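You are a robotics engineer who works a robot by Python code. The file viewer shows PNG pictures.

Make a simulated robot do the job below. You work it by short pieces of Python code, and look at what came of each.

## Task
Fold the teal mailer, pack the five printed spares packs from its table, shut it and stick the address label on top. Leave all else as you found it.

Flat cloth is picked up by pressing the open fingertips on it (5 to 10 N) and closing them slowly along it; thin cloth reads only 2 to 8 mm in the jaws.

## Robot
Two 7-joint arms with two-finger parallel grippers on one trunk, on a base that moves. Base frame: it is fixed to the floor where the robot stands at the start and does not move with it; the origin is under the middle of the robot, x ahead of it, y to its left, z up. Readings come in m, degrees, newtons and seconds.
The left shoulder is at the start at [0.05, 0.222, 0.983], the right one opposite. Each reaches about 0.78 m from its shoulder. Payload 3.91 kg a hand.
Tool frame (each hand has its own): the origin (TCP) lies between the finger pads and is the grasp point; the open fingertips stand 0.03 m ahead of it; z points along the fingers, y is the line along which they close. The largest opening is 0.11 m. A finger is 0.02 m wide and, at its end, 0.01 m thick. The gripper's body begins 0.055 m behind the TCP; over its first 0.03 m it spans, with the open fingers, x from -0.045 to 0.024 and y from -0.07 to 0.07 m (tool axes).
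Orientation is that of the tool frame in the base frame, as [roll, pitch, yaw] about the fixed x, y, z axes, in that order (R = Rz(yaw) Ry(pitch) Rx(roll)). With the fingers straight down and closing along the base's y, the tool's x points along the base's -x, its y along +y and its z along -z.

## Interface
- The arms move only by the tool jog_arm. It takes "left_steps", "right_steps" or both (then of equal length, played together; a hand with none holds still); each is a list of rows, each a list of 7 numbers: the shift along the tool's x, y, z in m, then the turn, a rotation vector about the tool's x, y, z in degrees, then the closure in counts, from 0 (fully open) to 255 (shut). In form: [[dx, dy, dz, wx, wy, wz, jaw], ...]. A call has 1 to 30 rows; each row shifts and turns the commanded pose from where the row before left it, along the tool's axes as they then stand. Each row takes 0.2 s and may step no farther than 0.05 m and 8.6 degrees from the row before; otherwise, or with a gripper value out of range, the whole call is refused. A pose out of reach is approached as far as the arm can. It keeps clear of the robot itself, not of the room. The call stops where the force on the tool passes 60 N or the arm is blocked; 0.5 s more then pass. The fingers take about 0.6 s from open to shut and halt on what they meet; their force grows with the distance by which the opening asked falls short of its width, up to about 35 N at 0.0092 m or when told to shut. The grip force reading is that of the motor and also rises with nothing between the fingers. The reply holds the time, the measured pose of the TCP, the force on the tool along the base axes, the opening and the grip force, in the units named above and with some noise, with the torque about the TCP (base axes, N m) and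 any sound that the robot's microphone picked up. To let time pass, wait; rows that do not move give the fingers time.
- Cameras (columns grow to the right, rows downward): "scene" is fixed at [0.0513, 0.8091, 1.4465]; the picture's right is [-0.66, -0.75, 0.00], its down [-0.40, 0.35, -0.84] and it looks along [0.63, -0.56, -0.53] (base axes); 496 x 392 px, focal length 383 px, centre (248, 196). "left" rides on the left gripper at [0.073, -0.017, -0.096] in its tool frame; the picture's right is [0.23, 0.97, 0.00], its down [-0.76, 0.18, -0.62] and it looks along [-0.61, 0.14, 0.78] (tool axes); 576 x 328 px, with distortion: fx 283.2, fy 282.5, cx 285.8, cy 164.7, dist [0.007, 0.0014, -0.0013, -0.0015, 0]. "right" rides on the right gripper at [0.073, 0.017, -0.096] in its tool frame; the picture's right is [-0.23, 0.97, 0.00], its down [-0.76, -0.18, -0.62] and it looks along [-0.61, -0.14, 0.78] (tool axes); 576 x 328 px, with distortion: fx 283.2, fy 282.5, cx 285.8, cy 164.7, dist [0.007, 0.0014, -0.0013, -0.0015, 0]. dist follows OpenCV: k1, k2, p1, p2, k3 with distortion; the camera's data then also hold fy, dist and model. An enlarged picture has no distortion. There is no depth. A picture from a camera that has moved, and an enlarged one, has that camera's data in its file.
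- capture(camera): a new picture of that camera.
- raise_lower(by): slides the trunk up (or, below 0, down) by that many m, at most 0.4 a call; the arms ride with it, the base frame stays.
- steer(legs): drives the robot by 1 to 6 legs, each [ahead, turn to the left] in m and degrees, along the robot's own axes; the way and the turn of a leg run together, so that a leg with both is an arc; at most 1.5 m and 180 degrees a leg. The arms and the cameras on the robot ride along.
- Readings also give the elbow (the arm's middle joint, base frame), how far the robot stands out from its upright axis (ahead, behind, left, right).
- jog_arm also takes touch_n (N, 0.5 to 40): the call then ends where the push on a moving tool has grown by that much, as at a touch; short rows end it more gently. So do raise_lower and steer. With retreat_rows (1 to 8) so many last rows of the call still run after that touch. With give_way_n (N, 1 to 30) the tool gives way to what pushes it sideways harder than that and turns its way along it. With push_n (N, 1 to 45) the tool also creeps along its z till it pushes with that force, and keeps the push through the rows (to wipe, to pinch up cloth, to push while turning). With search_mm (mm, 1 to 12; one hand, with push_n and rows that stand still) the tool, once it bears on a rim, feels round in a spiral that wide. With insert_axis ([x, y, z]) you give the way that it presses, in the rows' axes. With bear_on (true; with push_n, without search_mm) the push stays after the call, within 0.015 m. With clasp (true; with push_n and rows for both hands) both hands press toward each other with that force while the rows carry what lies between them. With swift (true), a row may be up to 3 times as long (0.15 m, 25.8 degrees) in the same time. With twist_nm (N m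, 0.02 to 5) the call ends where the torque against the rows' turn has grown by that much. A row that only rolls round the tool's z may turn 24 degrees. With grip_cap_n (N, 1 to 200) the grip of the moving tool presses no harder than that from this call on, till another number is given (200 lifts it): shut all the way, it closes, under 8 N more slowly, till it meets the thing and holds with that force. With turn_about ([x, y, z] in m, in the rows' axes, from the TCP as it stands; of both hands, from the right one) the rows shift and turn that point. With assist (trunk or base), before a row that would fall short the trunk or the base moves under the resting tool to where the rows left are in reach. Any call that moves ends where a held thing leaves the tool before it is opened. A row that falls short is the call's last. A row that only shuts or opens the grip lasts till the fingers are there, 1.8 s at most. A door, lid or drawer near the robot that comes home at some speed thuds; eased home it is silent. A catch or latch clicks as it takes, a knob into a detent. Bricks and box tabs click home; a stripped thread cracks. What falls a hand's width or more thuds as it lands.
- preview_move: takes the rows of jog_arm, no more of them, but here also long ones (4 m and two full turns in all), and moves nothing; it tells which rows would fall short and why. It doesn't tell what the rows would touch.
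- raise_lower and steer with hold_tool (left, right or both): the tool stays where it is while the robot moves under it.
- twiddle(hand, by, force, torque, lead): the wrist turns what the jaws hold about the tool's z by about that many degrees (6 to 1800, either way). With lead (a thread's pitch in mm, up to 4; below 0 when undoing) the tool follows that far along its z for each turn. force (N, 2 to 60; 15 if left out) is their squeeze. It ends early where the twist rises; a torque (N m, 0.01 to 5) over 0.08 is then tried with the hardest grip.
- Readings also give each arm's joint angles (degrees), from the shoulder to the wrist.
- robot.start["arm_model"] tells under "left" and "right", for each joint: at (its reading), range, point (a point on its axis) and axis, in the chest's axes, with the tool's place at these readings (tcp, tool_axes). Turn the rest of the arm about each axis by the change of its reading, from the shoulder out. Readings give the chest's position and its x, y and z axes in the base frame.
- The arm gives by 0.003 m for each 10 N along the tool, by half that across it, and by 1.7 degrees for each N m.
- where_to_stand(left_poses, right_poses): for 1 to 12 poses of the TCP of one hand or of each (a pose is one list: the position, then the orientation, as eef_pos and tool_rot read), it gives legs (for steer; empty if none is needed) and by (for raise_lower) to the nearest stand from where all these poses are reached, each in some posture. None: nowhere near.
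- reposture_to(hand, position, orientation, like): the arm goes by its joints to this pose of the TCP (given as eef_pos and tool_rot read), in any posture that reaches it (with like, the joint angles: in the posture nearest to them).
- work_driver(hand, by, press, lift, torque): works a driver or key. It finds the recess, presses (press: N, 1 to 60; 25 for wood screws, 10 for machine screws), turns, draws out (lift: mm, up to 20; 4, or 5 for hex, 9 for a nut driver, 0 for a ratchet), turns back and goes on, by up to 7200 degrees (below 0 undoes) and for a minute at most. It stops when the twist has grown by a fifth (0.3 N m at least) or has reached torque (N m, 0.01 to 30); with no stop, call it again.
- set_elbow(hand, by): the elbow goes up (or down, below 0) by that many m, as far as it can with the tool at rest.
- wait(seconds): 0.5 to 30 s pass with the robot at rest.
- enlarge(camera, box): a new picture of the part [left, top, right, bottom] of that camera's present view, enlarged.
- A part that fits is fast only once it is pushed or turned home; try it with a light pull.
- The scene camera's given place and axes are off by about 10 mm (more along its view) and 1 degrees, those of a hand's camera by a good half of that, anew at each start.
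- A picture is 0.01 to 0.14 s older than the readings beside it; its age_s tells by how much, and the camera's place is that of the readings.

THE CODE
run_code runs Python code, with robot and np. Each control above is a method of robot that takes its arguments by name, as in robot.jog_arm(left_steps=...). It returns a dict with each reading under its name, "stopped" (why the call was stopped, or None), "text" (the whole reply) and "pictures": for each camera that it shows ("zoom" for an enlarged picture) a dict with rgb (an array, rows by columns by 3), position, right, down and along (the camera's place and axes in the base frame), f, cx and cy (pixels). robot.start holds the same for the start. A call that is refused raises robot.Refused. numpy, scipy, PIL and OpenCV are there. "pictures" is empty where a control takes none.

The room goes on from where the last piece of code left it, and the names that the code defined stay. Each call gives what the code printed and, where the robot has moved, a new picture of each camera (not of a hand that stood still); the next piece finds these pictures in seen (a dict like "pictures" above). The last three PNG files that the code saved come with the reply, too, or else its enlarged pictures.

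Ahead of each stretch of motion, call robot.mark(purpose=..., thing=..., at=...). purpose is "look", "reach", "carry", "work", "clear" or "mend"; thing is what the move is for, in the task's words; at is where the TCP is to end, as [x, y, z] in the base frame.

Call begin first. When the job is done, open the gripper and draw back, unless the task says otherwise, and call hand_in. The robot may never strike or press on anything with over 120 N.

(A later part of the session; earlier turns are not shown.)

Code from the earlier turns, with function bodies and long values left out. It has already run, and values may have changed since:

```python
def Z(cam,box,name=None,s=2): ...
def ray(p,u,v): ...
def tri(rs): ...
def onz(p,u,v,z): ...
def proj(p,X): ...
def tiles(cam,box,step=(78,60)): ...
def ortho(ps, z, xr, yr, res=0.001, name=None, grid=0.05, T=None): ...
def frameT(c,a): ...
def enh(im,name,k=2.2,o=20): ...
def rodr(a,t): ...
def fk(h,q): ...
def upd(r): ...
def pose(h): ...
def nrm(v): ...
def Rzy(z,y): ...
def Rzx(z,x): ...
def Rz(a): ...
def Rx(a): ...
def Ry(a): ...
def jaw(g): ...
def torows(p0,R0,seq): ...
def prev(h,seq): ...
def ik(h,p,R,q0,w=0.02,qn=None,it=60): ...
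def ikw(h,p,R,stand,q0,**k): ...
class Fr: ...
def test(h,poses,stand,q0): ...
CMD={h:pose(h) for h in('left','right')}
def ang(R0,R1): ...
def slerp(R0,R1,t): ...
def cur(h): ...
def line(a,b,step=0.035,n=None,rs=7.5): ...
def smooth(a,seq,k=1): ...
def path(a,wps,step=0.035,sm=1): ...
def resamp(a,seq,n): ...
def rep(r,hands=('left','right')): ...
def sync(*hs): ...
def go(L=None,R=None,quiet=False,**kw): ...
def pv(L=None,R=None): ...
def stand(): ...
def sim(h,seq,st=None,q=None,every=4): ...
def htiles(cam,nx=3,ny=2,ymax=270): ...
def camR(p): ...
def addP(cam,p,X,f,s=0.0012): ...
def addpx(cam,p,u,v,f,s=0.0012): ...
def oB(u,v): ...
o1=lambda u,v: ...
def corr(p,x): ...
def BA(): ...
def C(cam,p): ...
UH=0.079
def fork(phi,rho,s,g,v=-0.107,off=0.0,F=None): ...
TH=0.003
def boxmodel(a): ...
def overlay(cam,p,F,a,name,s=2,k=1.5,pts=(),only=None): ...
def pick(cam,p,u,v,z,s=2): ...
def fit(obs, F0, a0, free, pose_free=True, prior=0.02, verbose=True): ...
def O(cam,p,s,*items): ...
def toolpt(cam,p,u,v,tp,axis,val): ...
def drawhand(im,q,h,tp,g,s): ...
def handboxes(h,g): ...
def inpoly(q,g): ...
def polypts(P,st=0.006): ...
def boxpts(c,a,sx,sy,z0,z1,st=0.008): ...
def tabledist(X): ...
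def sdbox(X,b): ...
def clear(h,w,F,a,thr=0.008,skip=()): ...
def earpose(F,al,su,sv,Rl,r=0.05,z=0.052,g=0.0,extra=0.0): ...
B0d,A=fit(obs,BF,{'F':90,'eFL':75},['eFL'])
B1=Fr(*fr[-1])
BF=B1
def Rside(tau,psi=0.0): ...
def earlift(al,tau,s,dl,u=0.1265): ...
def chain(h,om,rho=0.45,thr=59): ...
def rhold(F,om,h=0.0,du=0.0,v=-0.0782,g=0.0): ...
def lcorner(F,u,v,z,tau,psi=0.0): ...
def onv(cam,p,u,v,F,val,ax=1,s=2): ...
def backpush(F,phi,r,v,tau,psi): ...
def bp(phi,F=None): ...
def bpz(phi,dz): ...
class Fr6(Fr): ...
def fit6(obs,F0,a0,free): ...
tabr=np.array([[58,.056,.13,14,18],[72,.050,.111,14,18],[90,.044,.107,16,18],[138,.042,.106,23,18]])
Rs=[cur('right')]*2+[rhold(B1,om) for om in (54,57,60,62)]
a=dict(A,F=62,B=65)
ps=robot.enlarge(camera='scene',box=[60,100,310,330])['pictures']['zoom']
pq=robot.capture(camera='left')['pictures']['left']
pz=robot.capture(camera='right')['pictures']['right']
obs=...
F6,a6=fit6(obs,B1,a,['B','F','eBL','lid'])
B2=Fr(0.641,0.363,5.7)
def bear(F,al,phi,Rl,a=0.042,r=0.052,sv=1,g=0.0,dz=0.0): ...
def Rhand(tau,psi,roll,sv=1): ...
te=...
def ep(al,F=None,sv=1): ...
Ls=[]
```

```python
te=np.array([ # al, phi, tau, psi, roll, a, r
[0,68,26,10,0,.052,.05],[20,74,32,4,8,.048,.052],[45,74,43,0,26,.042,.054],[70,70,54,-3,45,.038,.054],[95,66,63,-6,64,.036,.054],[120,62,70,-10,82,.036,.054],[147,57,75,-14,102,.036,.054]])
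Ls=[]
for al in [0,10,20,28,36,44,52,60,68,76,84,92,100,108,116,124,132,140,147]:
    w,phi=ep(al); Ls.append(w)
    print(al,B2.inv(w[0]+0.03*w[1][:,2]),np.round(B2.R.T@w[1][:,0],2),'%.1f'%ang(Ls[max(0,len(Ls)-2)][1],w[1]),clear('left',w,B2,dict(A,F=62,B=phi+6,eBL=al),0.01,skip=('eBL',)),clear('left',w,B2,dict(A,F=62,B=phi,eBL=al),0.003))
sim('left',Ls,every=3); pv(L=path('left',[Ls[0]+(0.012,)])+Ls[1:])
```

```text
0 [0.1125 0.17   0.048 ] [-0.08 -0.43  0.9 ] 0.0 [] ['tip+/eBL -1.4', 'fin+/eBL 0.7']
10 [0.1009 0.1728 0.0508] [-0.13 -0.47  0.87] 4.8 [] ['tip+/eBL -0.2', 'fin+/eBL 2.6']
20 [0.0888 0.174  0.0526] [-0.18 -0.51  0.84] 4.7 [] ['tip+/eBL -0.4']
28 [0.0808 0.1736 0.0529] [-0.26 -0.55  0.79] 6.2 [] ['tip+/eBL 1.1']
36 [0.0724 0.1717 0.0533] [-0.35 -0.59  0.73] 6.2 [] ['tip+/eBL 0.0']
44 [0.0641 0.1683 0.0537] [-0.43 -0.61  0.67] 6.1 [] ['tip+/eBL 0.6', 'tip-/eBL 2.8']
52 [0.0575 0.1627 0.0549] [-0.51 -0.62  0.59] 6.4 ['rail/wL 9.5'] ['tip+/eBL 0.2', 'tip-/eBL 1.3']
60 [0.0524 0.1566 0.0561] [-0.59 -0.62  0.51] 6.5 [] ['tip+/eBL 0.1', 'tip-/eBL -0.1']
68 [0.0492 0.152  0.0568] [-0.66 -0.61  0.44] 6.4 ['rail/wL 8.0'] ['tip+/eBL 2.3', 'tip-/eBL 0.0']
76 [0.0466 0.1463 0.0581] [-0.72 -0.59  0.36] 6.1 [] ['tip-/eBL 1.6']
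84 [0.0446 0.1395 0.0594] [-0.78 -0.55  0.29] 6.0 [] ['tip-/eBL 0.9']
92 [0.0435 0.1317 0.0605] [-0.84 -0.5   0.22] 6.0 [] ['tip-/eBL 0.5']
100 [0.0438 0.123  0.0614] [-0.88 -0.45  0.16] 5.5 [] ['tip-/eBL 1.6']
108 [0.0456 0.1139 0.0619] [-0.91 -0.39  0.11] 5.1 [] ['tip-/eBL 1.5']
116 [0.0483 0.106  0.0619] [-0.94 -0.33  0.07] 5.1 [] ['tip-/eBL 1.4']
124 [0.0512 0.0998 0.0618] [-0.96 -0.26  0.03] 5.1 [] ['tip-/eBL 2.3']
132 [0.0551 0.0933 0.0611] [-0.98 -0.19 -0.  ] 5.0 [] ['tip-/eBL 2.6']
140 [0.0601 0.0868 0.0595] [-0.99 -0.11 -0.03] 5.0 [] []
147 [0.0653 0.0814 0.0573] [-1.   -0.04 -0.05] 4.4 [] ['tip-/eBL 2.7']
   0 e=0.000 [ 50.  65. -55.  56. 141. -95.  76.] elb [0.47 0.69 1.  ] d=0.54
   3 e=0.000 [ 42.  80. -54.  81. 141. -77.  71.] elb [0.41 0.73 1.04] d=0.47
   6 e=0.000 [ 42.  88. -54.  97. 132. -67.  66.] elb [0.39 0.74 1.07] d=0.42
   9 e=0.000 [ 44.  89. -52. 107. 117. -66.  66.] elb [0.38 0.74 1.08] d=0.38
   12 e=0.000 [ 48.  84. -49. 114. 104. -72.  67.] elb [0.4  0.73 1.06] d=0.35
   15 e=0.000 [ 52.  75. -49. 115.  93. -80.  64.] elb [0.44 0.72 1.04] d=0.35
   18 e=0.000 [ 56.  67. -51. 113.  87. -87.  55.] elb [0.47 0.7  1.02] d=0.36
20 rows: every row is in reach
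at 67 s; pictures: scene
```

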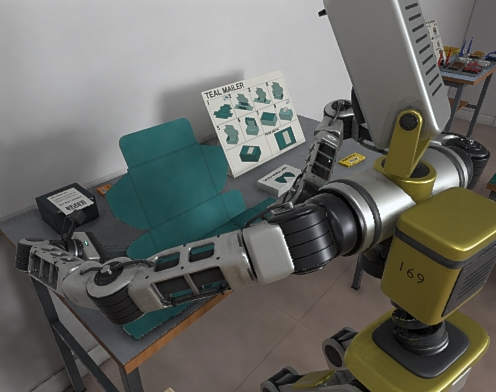

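```python
seq=path('left',[Ls[0]+(0.012,)])+Ls[1:2]
robot.mark(purpose='work',thing='teal mailer, fold the left back ear',at=Ls[-1][0].tolist())
r=go(L=seq)
before={h:pose(h) for h in CMD}
r=upd(robot.raise_lower(by=0.08,hold_tool='both')); rep(r); print(stand())
for h in CMD: print(h,np.round(1000*(pose(h)[0]-before[h][0]),1))
```

```text
t 68.1 stopped: None
  left tcp [0.7256 0.57   0.8653] tipB [0.0988 0.1721 0.0502] dev mm [ 0.8 -1.2 -0.6] deg 0.4 gap 0.0001 gF 27.1
      F_B [ 0.  -0.9  0. ] T_B [0.   0.03 0.03] q [ 50.  71. -59.  66. 143. -87.  75.] elb [0.45 0.71 1.02]
  >> left joints allow a turn about the tool's z of: [260.0, -100.0]
t 70.0 stopped: None
  left tcp [0.7253 0.5702 0.8648] tipB [0.0985 0.1723 0.0497] dev mm [ 0.5 -1.  -1.1] deg 0.4 gap 0.0001 gF 27.3
      F_B [ 0.6  0.3 -0.2] T_B [-0.01  0.   -0.03] q [ 45.  64. -61.  55. 142. -86.  64.] elb [0.47 0.69 1.06]
  right tcp [0.546  0.2752 0.8512] tipB [-0.0906 -0.0782  0.0244] dev mm [ 0.   0.1 -0.7] deg 0.6 gap 0.0028 gF 35.0
      F_B [-0.8 -0.9  3.3] T_B [-0.17 -0.1   0.05] q [  85.   -8. -117.  114.   48.  -82.   31.] elb [0.57 0.03 1.13]
(0.2516, 0.228, np.float64(-6.505327042415276), 1.1603)
left [-0.3  0.2 -0.5]
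right [-0.3  0.9  0.4]
at 70 s; pictures: scene, left
```

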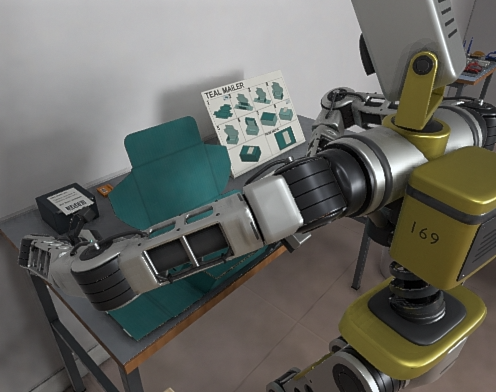

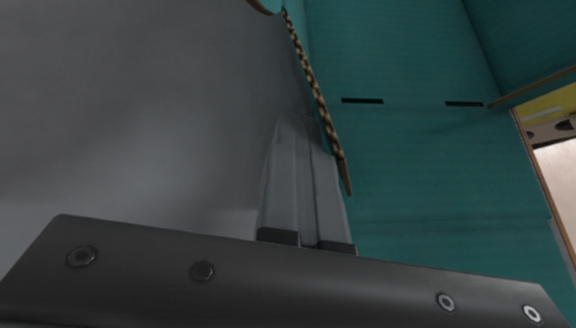

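```python
sim('left',Ls[2:],every=4)
r=go(L=Ls[2:]); rep(r,('right',))
a=dict(A,F=61,B=60,eBL=145)
pq=robot.capture(camera='left')['pictures']['left']
overlay('left',pq,B2,a,'a.png',k=2.2)
ps=robot.enlarge(camera='scene',box=[60,100,310,330])['pictures']['zoom']; overlay('scene',ps,B2,a,'c.png')
```

```text
0 e=0.000 [ 41.  70. -60.  66. 143. -78.  64.] elb [0.44 0.71 1.08] d=0.51
   4 e=0.000 [ 38.  83. -60.  91. 132. -60.  57.] elb [0.4  0.73 1.12] d=0.44
   8 e=0.000 [ 42.  84. -60. 106. 109. -57.  61.] elb [0.4  0.73 1.13] d=0.39
   12 e=0.000 [ 47.  77. -60. 112.  90. -66.  63.] elb [0.43 0.72 1.11] d=0.36
   16 e=0.000 [ 52.  67. -61. 110.  81. -74.  53.] elb [0.46 0.7  1.09] d=0.37
t 73.8 stopped: None
  left tcp [0.7075 0.4663 0.902 ] tipB [0.0765 0.086  0.0736] dev mm [12.3  8.5 15.2] deg 6.8 gap 0.0001 gF 27.3
      F_B [25.2 27.8 19.1] T_B [-3.8   1.38  0.27] q [ 50.  70. -57. 107.  88. -70.  48.] elb [0.45 0.7  1.09]
  >> left joints allow a turn about the tool's z of: [220.0, -120.0]
t 73.8 stopped: None
  right tcp [0.5371 0.2652 0.853 ] tipB [-0.1011 -0.0876  0.0258] dev mm [-8.9 -9.9  1.1] deg 1.9 gap 0.007 gF 34.9
      F_B [-23.4 -28.3  10.2] T_B [ 0.5   0.35 -0.59] q [  85.   -7. -116.  116.   49.  -83.   33.] elb [0.57 0.02 1.13]
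  >> left joints allow a turn about the tool's z of: [220.0, -120.0]
at 74 s; pictures: scene, right, left, a.png, c.png
```

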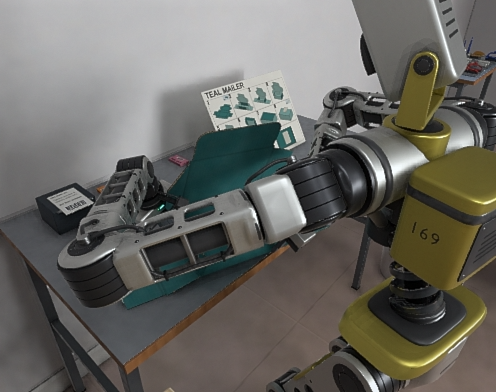

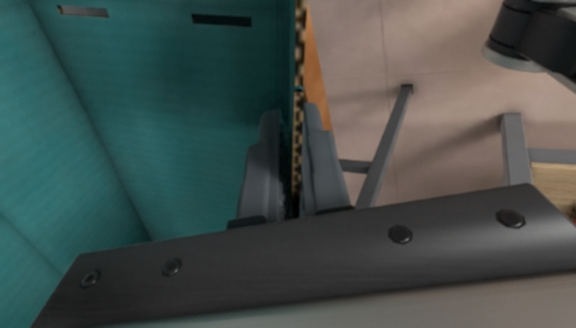

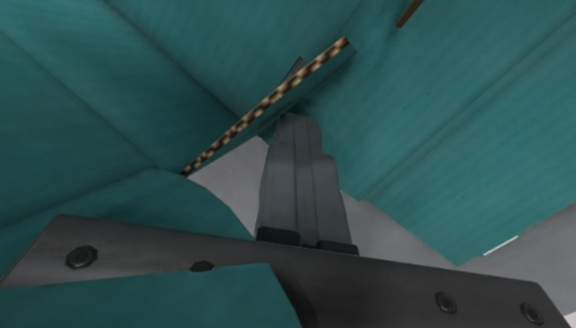

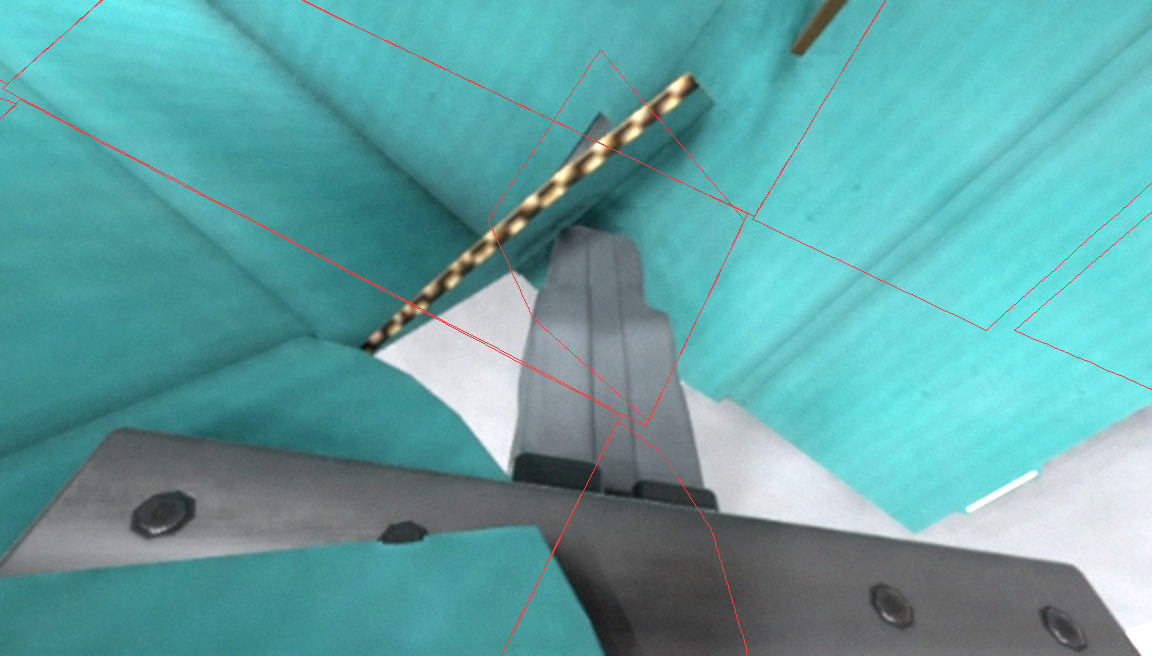

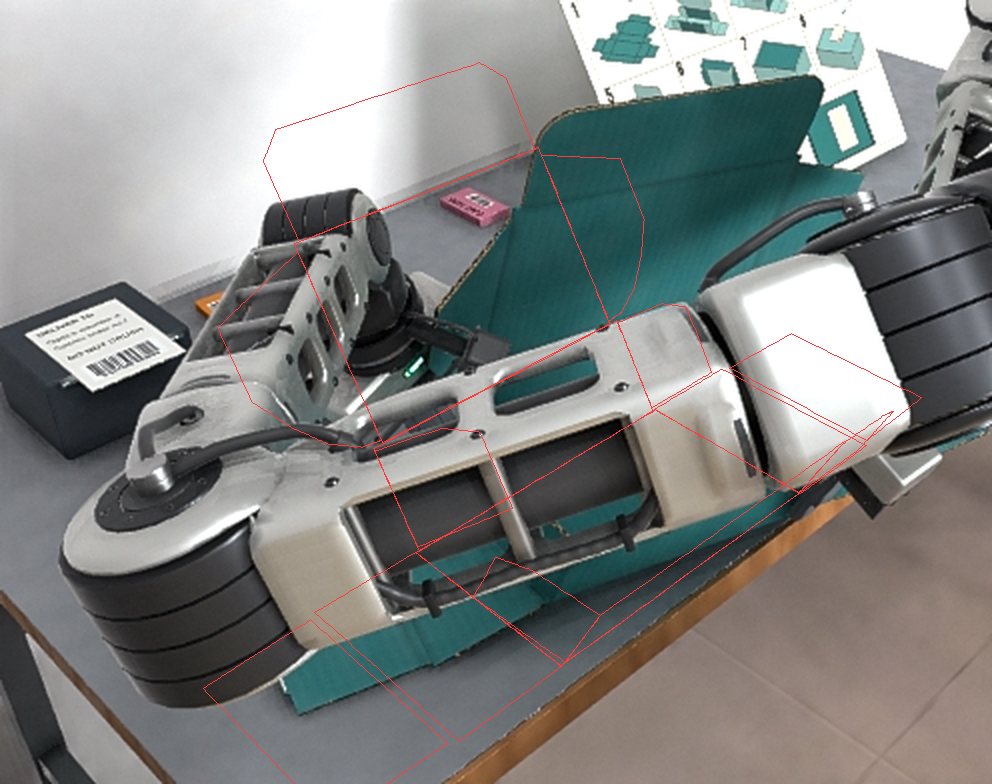

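```python
robot.mark(purpose='mend',thing='teal mailer, free the lid wing from the hand',at=Ls[8][0].tolist())
r=go(L=Ls[8:-1][::-1]); rep(r,('right',))
pq=robot.capture(camera='left')['pictures']['left']
overlay('left',pq,B2,None,'a.png',k=2.2)
ps=robot.enlarge(camera='scene',box=[60,100,310,330])['pictures']['zoom']; overlay('scene',ps,B2,None,'c.png')
```

```text
t 76.4 stopped: None
  left tcp [0.6733 0.535  0.8825] tipB [0.0475 0.1504 0.058 ] dev mm [ 1.  -2.   1.2] deg 0.2 gap 0.0001 gF 26.5
      F_B [-0.2  0.  -0.4] T_B [-0.02 -0.01  0.  ] q [ 37.  84. -57. 100. 120. -57.  60.] elb [0.4  0.73 1.13]
  >> left joints allow a turn about the tool's z of: [230.0, -110.0]
t 76.4 stopped: None
  right tcp [0.5461 0.2759 0.851 ] tipB [-0.0904 -0.0771  0.0242] dev mm [ 0.1  0.8 -0.9] deg 1.0 gap 0.0029 gF 34.5
      F_B [-1.4 -0.6 -0.5] T_B [ 0.33 -0.04  0.04] q [  85.   -7. -117.  115.   48.  -82.   32.] elb [0.57 0.02 1.13]
  >> left joints allow a turn about the tool's z of: [230.0, -110.0]
at 76 s; pictures: scene, right, left, a.png, c.png
```

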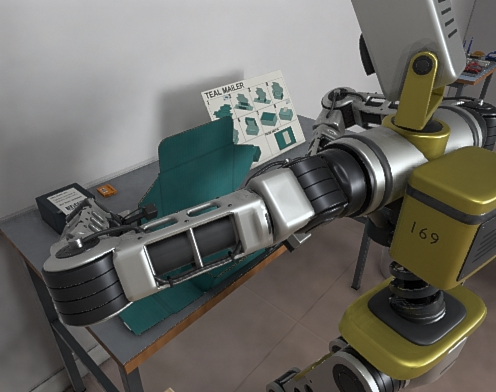

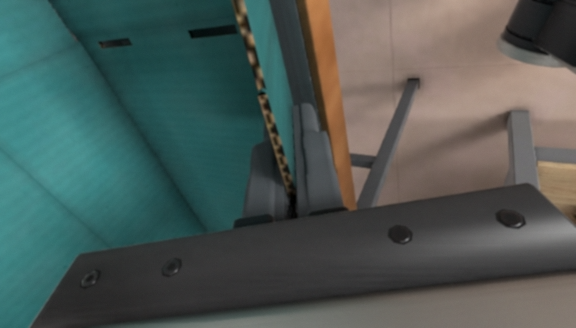

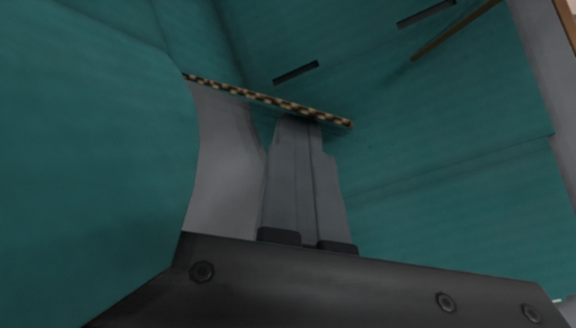

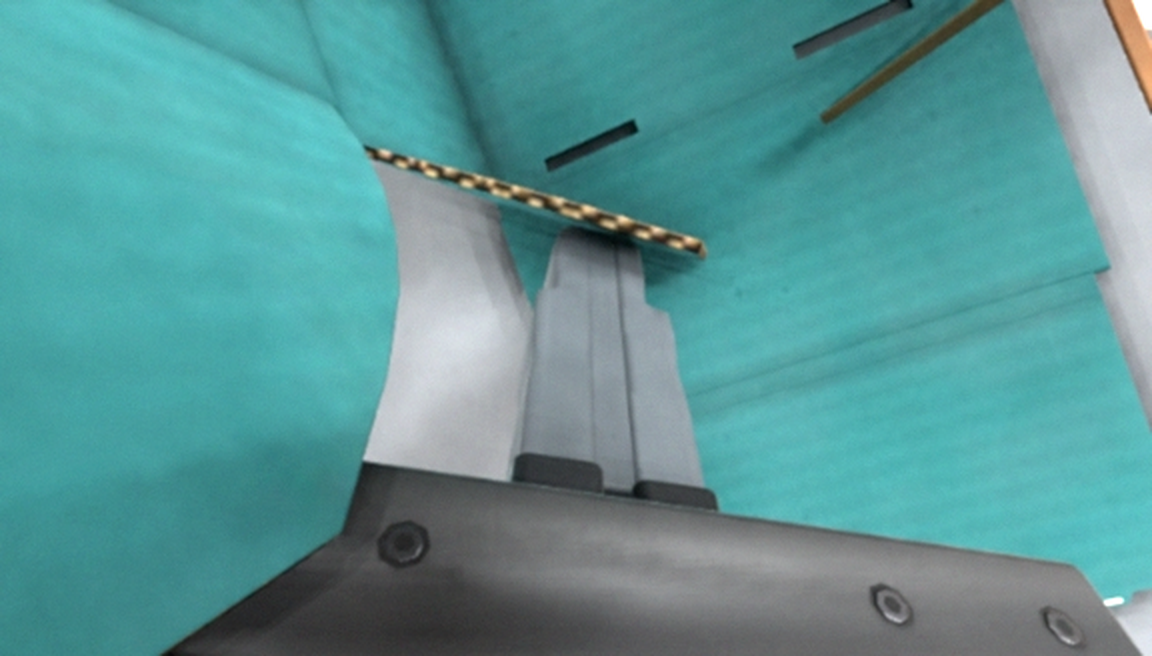

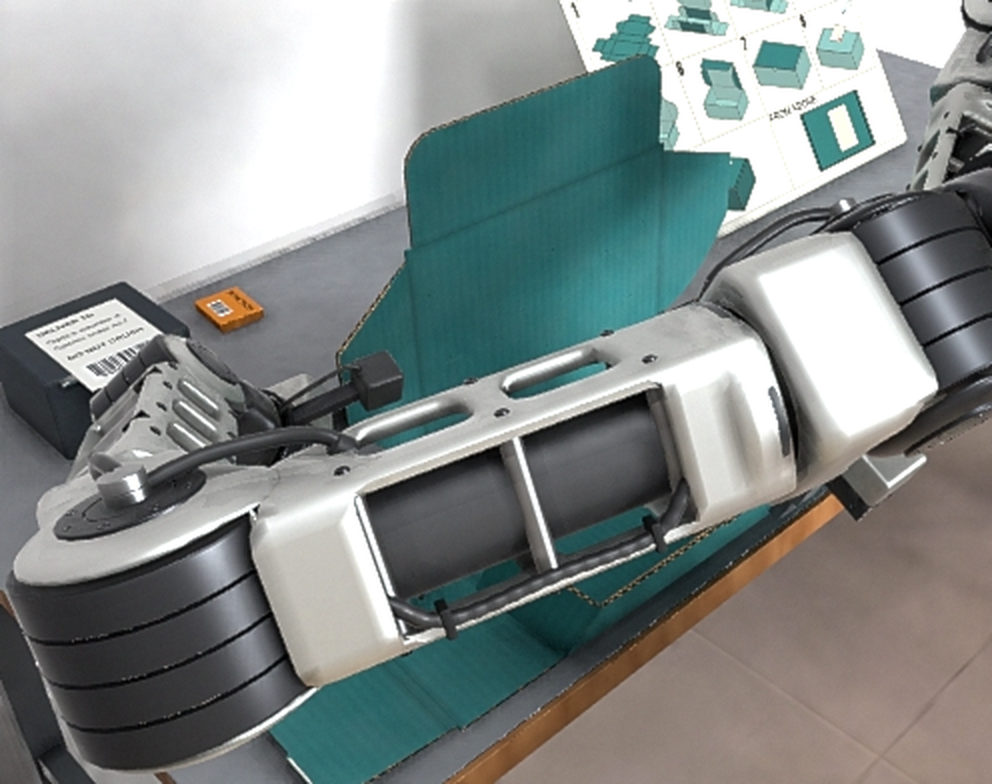

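```python
pz=robot.capture(camera='right')['pictures']['right']
overlay('right',pz,B2,dict(A,F=62,B=85),'b.png')
obs=O('left',pq,2,(591,146,(0.0418,0.1164,TH)),(853,28,(-0.0418,0.1164,TH)),(1109,269,(-0.08,0.2065,TH)),(703,247,('eBL',2)),(590,212,('eBL',3)),(338,108,('lid',3)),(344,533,('wL',5)),(824,121,('eFL',1)))+\
    O('right',seen['right'],1,(115,43,(0.0418,-0.1164,TH)),(189,35,(-0.0255,-0.1164,TH)),(264,95,('F',1)),(291,190,('F',1,2)))+\
    O('scene',ps,2,(406,251,('lid',2)),(667,149,('lid',1)),(729,153,('wR',5)),(274,740,(0.073,0.2932,TH)))
F6,a6=fit6(obs,B2,dict(A,F=62,B=85,eBL=60),['B','F','eBL','lid','wL','eFL'])
overlay('left',pq,F6,a6,'a.png',k=2.2);overlay('scene',ps,F6,a6,'c.png')
```

```text
pose [ 0.6332  0.3483  5.1916  0.0011 -4.4216 -4.7291] {'F': 70.9, 'eFL': 70.8, 'B': 80.6, 'eBL': 52.4, 'lid': 11.8, 'wL': 43.4} res mm [  5.5  13.    8.3   1.2  -6.6  10.   -0.2   1.1  -1.3  -0.2  -4.8   6.4  -0.9   0.6   1.1   2.8   5.3   2.    5.    5.7   1.2  -1.4  -0.3 -10.9  16.1  -6.6
  -2.3  -2.2  -3.1  -5.6 -38.5]
at 76 s; pictures: b.png, a.png, c.png
```

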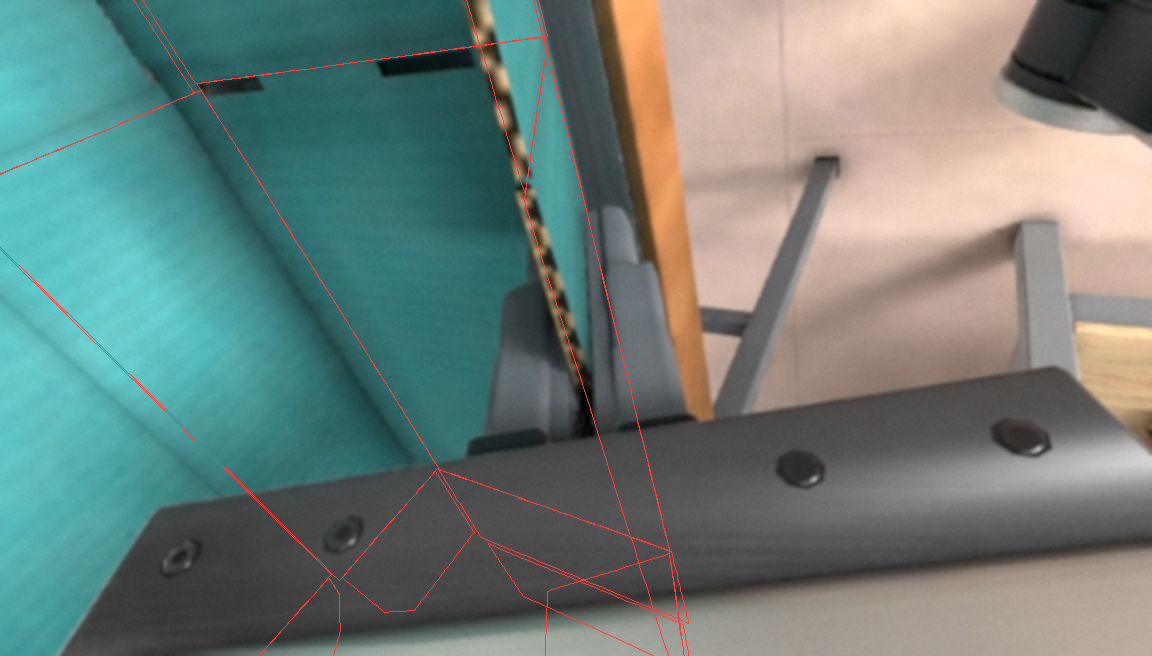

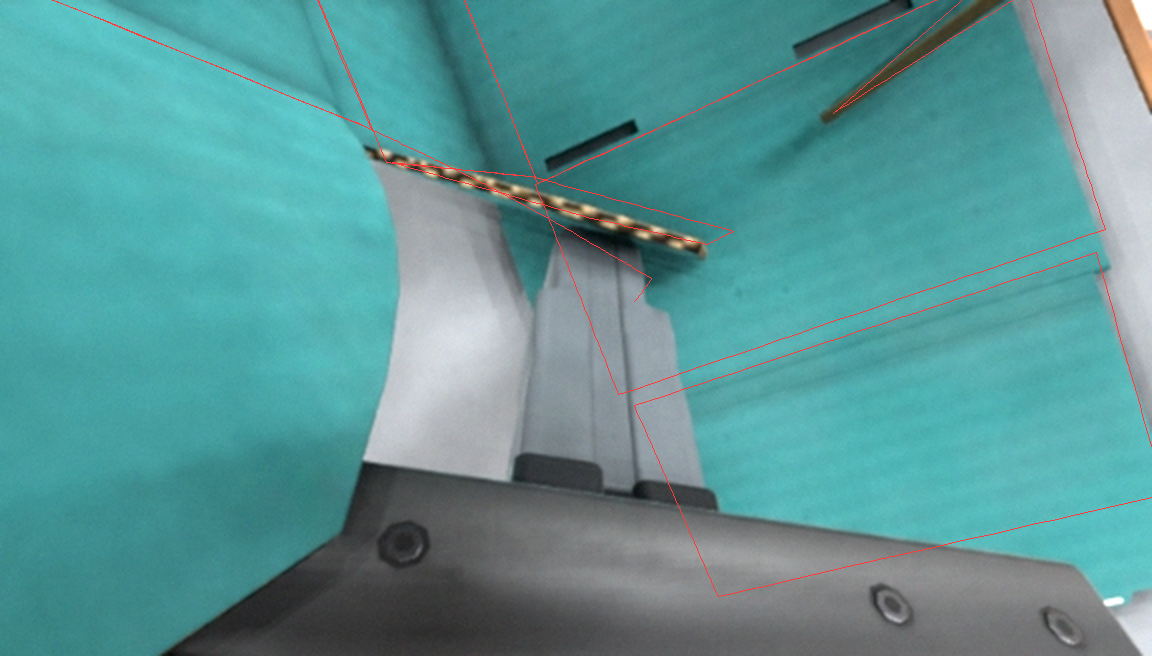

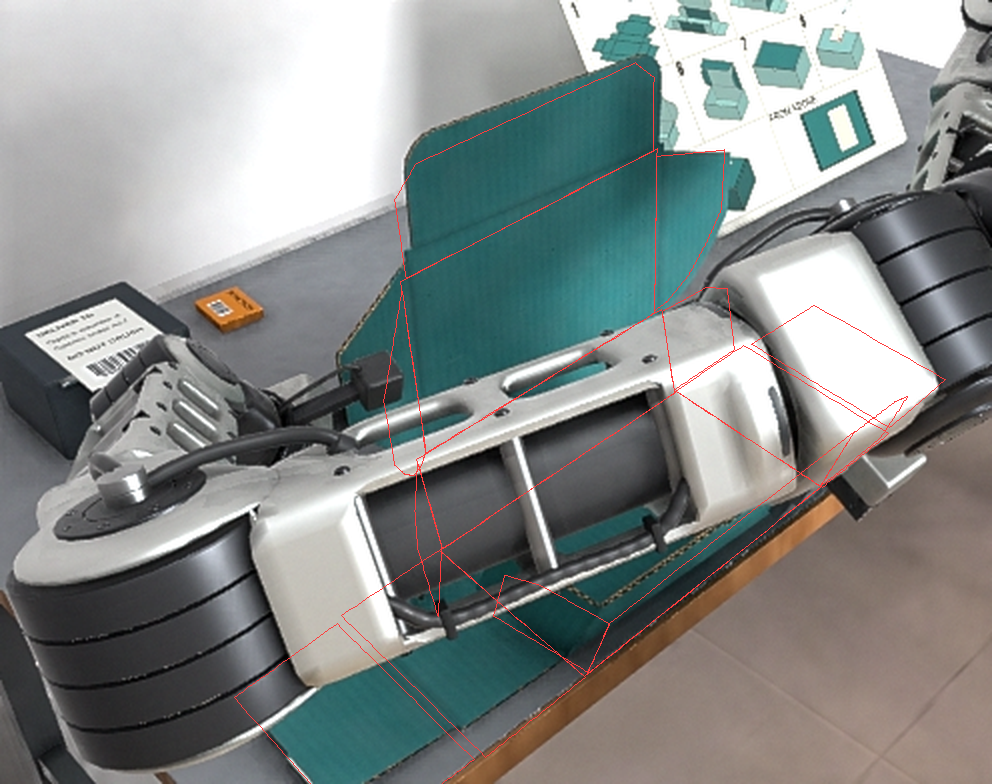

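```python
obs=O('left',pq,2,(591,146,(0.0418,0.1164,TH)),(853,28,(-0.0418,0.1164,TH)),(1109,269,(-0.08,0.2065,TH)),(703,247,('eBL',2)),(590,212,('eBL',3)),(338,108,('lid',3)),(344,533,('wL',4)),(824,121,('eFL',1)))+\
    O('right',seen['right'],1,(115,43,(0.0418,-0.1164,TH)),(189,35,(-0.0255,-0.1164,TH)),(264,95,('F',1)),(291,190,('F',1,2)))+\
    O('scene',ps,2,(406,251,('lid',2)),(667,149,('lid',1)),(729,153,('wR',5)),(461,727,(-0.08,0.2065,TH)),(337,356,('wL',5)))
F6,a6=fit6(obs,B2,dict(A,F=62,B=85,eBL=60),['B','F','eBL','lid','wL','eFL'])
overlay('left',pq,F6,a6,'a.png',k=2.2);overlay('scene',ps,F6,a6,'c.png')
print(clear('left',pose('left')+(0,),F6,a6,0.01))
```

```text
pose [ 0.643   0.3561  4.3685  0.0069 -3.0297 -0.5005] {'F': 63.4, 'eFL': 70.9, 'B': 91.5, 'eBL': 53.4, 'lid': -0.9, 'wL': 18.8} res mm [-0.4  0.1  0.6  0.1 -0.8 -1.3 -0.1  0.1  0.4 -0.8 -0.6  0.5 -0.4 -0.1 -0.3 -0.8  1.4 -0.3  1.2 -0.1  0.2  0.2 -0.4  0.1  1.2 -1.  -2.9  0.9  2.3 -1.2  0.1
  0.4 -0.1]
['tip+/eBL 1.7', 'tip-/eBL 2.7', 'rail/wL 1.1', 'house/wL 4.8', 'wrist/wL 6.3']
at 76 s; pictures: a.png, c.png
```

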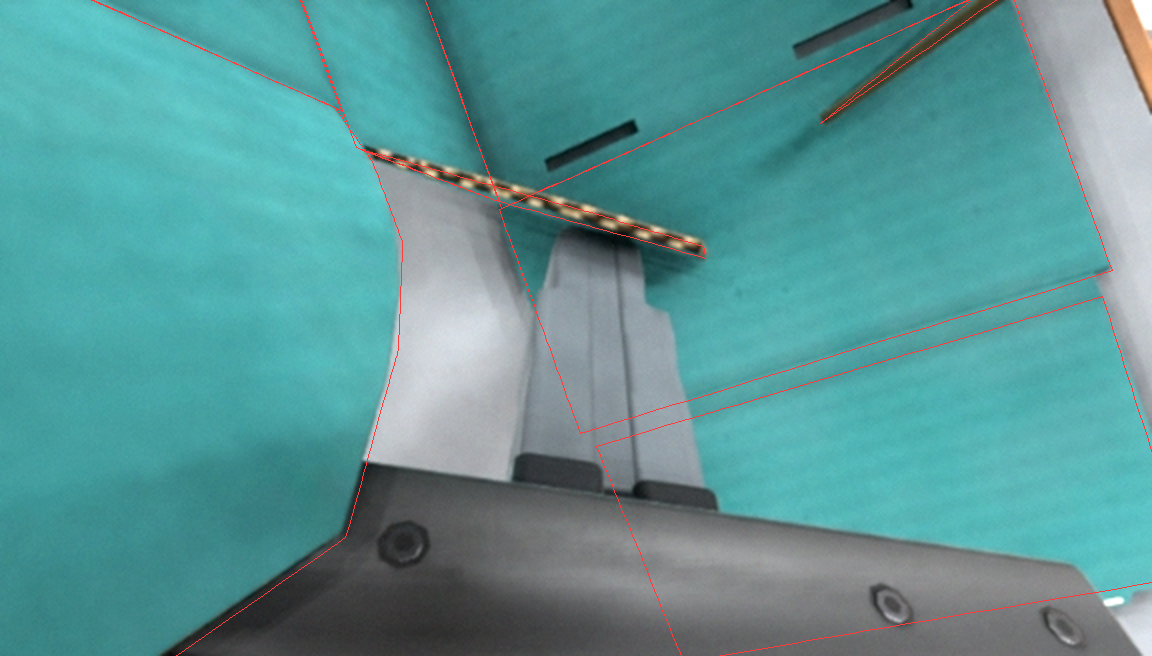

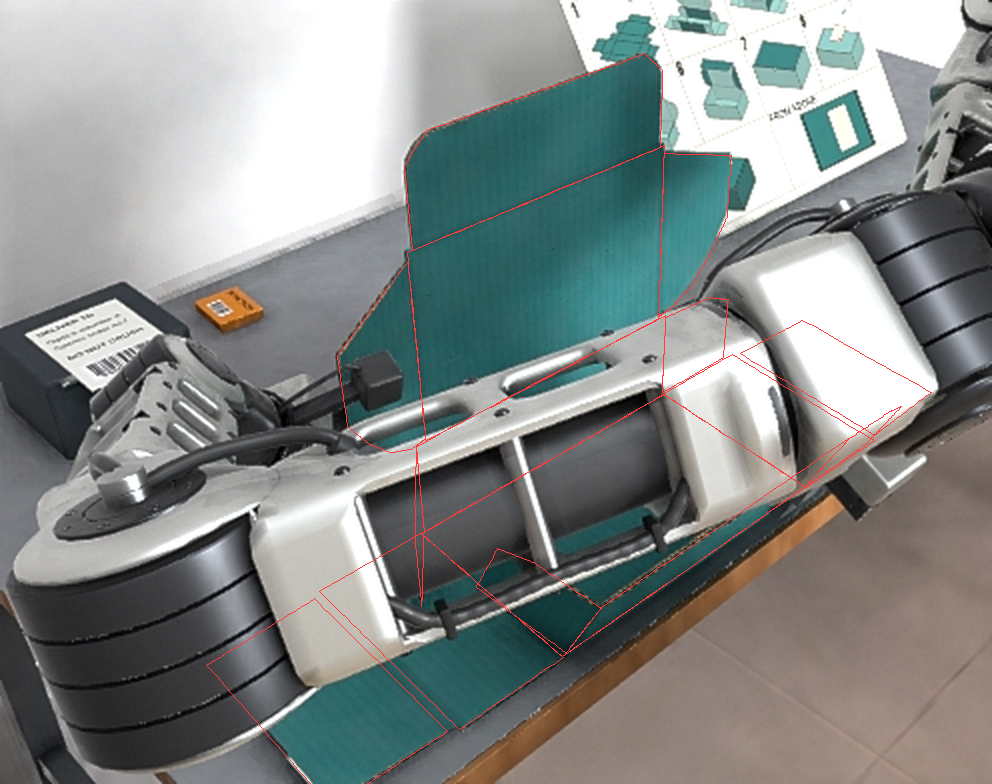

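```python
B3=Fr(0.643,0.3565,4.5); BF=B3
p,R=pose('left'); t0=B3.inv(p+0.03*R[:,2]); print(t0)
def behind(w,F,phi,wl):
    # how far hand parts reach behind the wing's plane within its outline (+ = behind), and gap to its edge
    M=boxmodel(dict(B=phi,wL=wl))['wL']; e1=nrm(M[-1]-M[0]); n=nrm(np.cross(M[4]-M[0],e1)); n=n if n[0]>0 else -n; e2=np.cross(n,e1)
    q=np.stack([(M-M[0])@e1,(M-M[0])@e2],1); worst=-1
    for nm,b in handboxes('left',w[2]).items():
        g=np.mgrid[b[0]:b[1]:7j,b[2]:b[3]:13j,b[4]:b[5]:9j].reshape(3,-1).T; X=F.inv(g@w[1].T+w[0])-M[0]
        k=inpoly(q,np.stack([X@e1,X@e2],1))
        if k.any(): worst=max(worst,(X[k]@n).max())
    return round(worst*1000)
keys=[(t0+[0,.004,0],(44,-3,44)),(t0+[0,.008,0],(33,-3,44)),(t0+[0,.008,0],(33,-20,70)),(t0+[0,.008,0],(38,-38,100)),(t0+[-.002,.004,0],(50,-45,122))]
for t,o in keys:
    w=B3.tip(t,Rhand(*o)); print(o,np.round(B3.R.T@w[1][:,0],2),[behind(w,B3,ph,wl) for ph,wl in((94,19),(90,8),(80,8),(65,8))],clear('left',w,B3,dict(F=63,eFL=71,B=88,wL=8,eBL=50),0.01,skip=('eBL',)))
for al,phi,o in[(70,80,(56,-48,130)),(90,72,(62,-50,136)),(110,66,(66,-52,140)),(130,60,(68,-55,144)),(147,55,(70,-58,148))]:
    w=bear(B3,al,phi,Rhand(*o),0.04,0.056,dz=0.004); print(al,B3.inv(w[0]+.03*w[1][:,2]),np.round(B3.R.T@w[1][:,0],2),[behind(w,B3,ph,wl) for ph,wl in((94,19),(90,8),(80,8),(65,8))],clear('left',w,B3,dict(F=63,eFL=71,B=phi,wL=8,eBL=al),0.008))
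```

```text
[0.0454 0.1577 0.058 ]
(44, -3, 44) [-0.67 -0.54  0.52] [37, 0, -1000, -1000] ['rail/wL 1.1']
(33, -3, 44) [-0.67 -0.43  0.6 ] [-1000, -1000, -1000, -1000] []
(33, -20, 70) [-0.82 -0.5   0.29] [-1000, -1000, -1000, -1000] []
(38, -38, 100) [-0.84 -0.52 -0.14] [-1000, -72, -1000, -1000] []
(50, -45, 122) [-0.89 -0.31 -0.34] [-16, -40, -67, -1000] []
70 [0.0392 0.1532 0.0531] [-0.91 -0.21 -0.36] [0, -24, -50, -105] ['tip-/eBL 0.7', 'fin-/eBL 2.4']
90 [0.0381 0.1322 0.0608] [-0.93 -0.12 -0.34] [4, -20, -46, -85] ['tip-/eBL 0.9', 'fin-/eBL 6.1']
110 [0.0434 0.1121 0.0651] [-0.95 -0.08 -0.31] [7, -13, -39, -76] ['tip-/eBL 1.3']
130 [0.0551 0.0933 0.0655] [-0.95 -0.05 -0.3 ] [13, -3, -29, -67] ['tip-/eBL 1.8']
147 [0.0695 0.0789 0.061 ] [-0.96 -0.03 -0.29] [22, 11, -15, -53] ['tip+/eBL 6.2', 'tip-/eBL 2.9']
at 76 s; pictures: none, as the robot has not moved
```

```python
seq=path('left',[B3.tip(t,Rhand(*o))+(0.01,) for t,o in keys])
pv(L=seq); sim('left',seq)
r=go(L=seq,touch_n=8); rep(r,('right',))
pq=robot.capture(camera='left')['pictures']['left'];pz=robot.capture(camera='right')['pictures']['right']
a=dict(F=63,eFL=71,B=72,wL=8,eBL=50)
overlay('left',pq,B3,a,'a.png',k=2.2); overlay('right',pz,B3,a,'b.png')
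ps=robot.enlarge(camera='scene',box=[60,100,310,330])['pictures']['zoom']; overlay('scene',ps,B3,a,'c.png')
```

```text
14 rows: every row is in reach
   0 e=0.000 [ 35.  84. -57.  97. 127. -56.  51.] elb [0.4  0.73 1.13] d=0.42
   4 e=0.000 [ 26.  85. -57.  91. 153. -54.  21.] elb [0.39 0.73 1.13] d=0.44
   8 e=0.000 [  68.   95. -105.  107.  157.  -29.   -3.] elb [0.36 0.74 1.16] d=0.38
   12 e=0.000 [ 55.  97. -89. 119. 104. -17.  31.] elb [0.35 0.74 1.17] d=0.33
   13 e=0.000 [ 54.  96. -86. 121.  85. -21.  45.] elb [0.35 0.74 1.17] d=0.32
t 79.7 stopped: None
  left tcp [0.6589 0.5304 0.881 ] tipB [0.0432 0.1585 0.0576] dev mm [-0.  -3.2 -0.4] deg 0.2 gap 0.0001 gF 27.2
      F_B [0.6 0.4 0.5] T_B [-0.   -0.01 -0.01] q [  4. 100. -41. 122.  85. -14.  49.] elb [0.37 0.73 1.2 ]
  >> left joints allow a turn about the tool's z of: [360.0, -120.0]
t 79.7 stopped: None
  right tcp [0.5461 0.2758 0.8508] tipB [-0.0885 -0.0723  0.024 ] dev mm [ 0.1  0.7 -1.1] deg 1.1 gap 0.0029 gF 35.0
      F_B [-0.1 -0.1  0.9] T_B [ 0.32 -0.06  0.06] q [  85.   -7. -117.  115.   47.  -82.   32.] elb [0.57 0.02 1.13]
  >> left joints allow a turn about the tool's z of: [360.0, -120.0]
at 80 s; pictures: scene, left, a.png, b.png, c.png
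```

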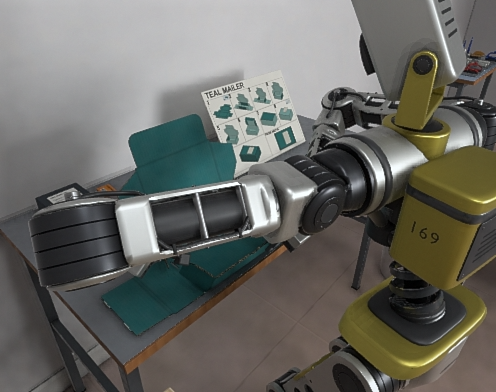

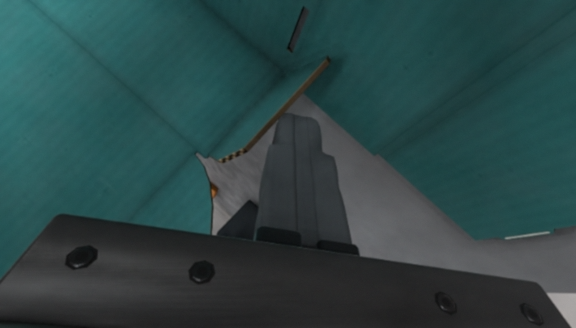

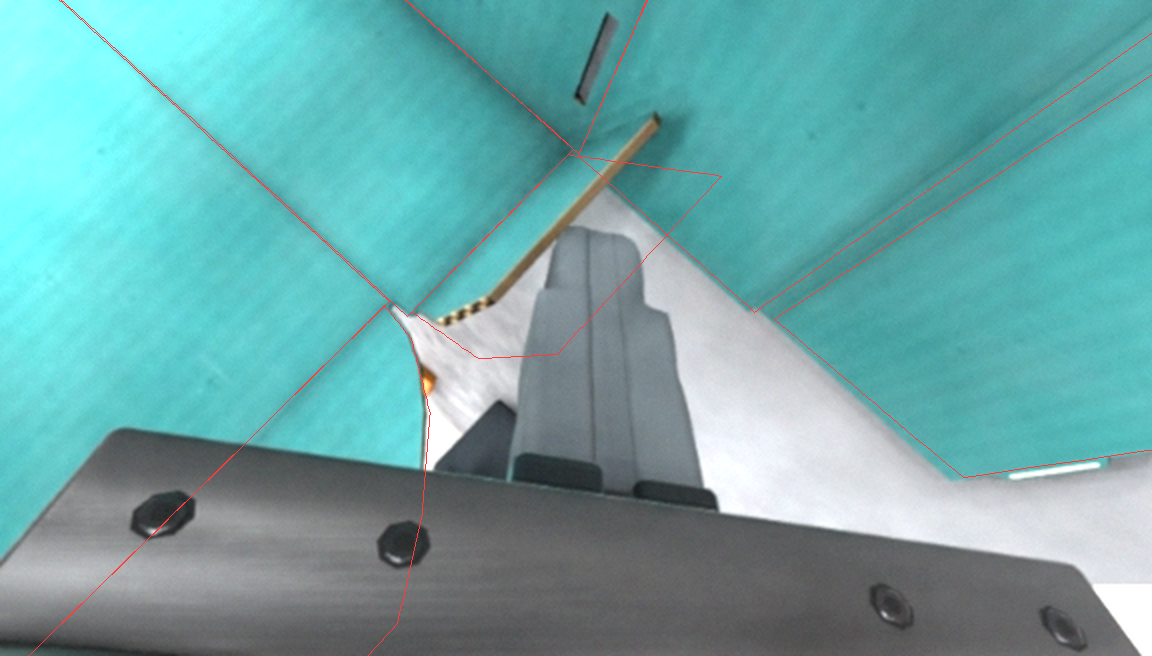

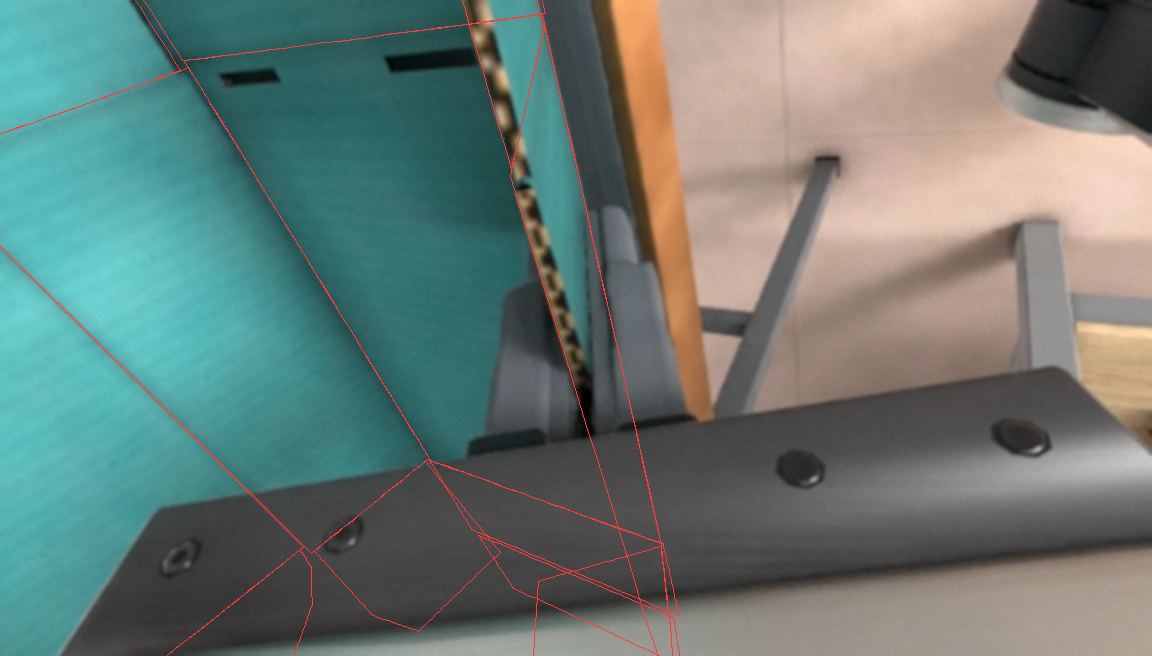

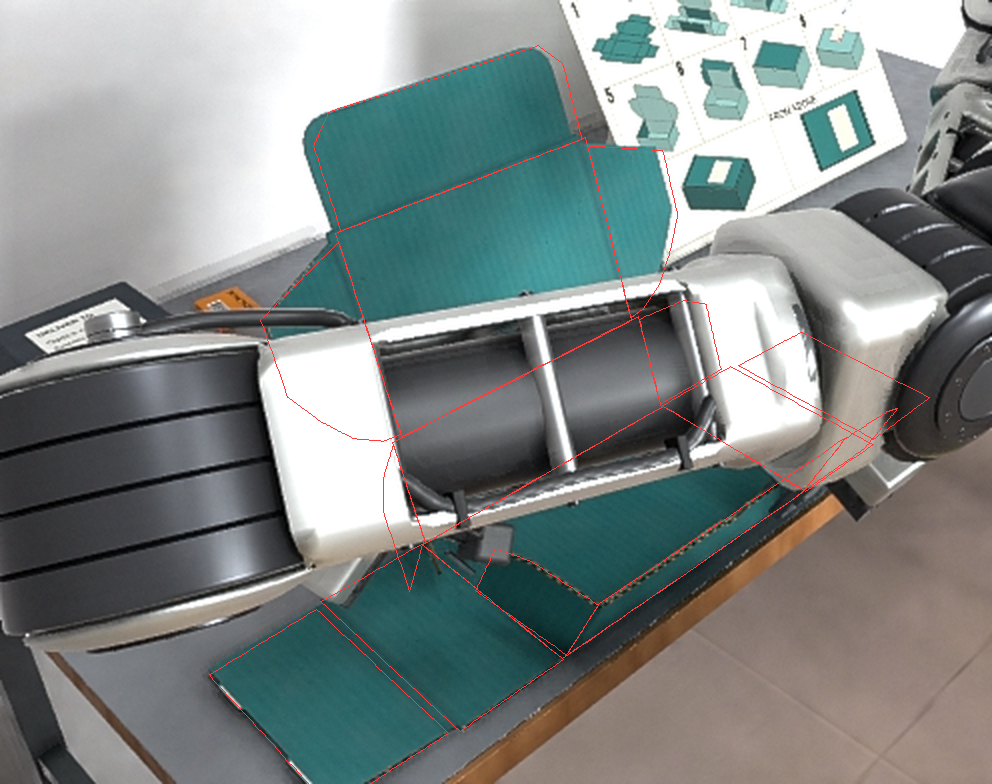

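```python
te=np.array([[63,71,50,-45,122,.042,.064],[75,72,56,-48,130,.041,.061],[90,70,62,-50,136,.04,.059],[110,65,66,-52,140,.04,.058],[130,60,68,-55,144,.04,.058],[150,55,70,-58,148,.04,.058]])
def ep(al,F,sv=1):
    t=[np.interp(al,te[:,0],te[:,i]) for i in range(1,7)]
    return bear(F,al,t[0],Rhand(t[1],t[2],t[3],sv),t[4],t[5],sv=sv),t[0]
Le=[ep(al,B3)[0] for al in [70,78,86,94,102,110,118,126,134,142,149]]
pv(L=Le); sim('left',Le)
robot.mark(purpose='work',thing='teal mailer, fold the left back ear',at=Le[-1][0].tolist())
r=go(L=Le,touch_n=7); rep(r,('right',))
pq=robot.capture(camera='left')['pictures']['left']
a=dict(F=63,eFL=71,B=57,wL=8,eBL=145)
overlay('left',pq,B3,a,'a.png',k=2.2)
ps=robot.enlarge(camera='scene',box=[60,100,310,330])['pictures']['zoom']; overlay('scene',ps,B3,a,'c.png')
```

```text
11 rows: every row is in reach
   0 e=0.000 [  4.  98. -38. 123.  75. -21.  57.] elb [0.37 0.74 1.2 ] d=0.31
   4 e=0.000 [ 11.  80. -29. 127.  65. -58.  58.] elb [0.39 0.73 1.11] d=0.30
   8 e=0.000 [ 23.  65. -33. 123.  59. -76.  56.] elb [0.43 0.7  1.04] d=0.31
   10 e=0.000 [ 27.  59. -36. 120.  56. -81.  55.] elb [0.44 0.68 1.03] d=0.33
t 84.6 stopped: None
  left tcp [0.6984 0.4413 0.8844] tipB [0.0706 0.0748 0.0557] dev mm [ 0.9 -1.  -0.8] deg 0.4 gap 0.0001 gF 26.8
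      F_B [0.3 0.2 1.1] T_B [-0.03 -0.03  0.02] q [ 29.  60. -38. 119.  56. -80.  56.] elb [0.45 0.68 1.03]
  >> left joints allow a turn about the tool's z of: [230.0, -160.0]
t 84.6 stopped: None
  right tcp [0.5462 0.2758 0.8508] tipB [-0.0884 -0.0723  0.024 ] dev mm [ 0.2  0.7 -1.1] deg 1.1 gap 0.0029 gF 35.0
      F_B [-0.  -0.4  0.9] T_B [ 0.31 -0.03 -0.05] q [  85.   -8. -117.  115.   47.  -82.   32.] elb [0.57 0.02 1.13]
  >> left joints allow a turn about the tool's z of: [230.0, -160.0]
at 85 s; pictures: scene, left, a.png, c.png
```

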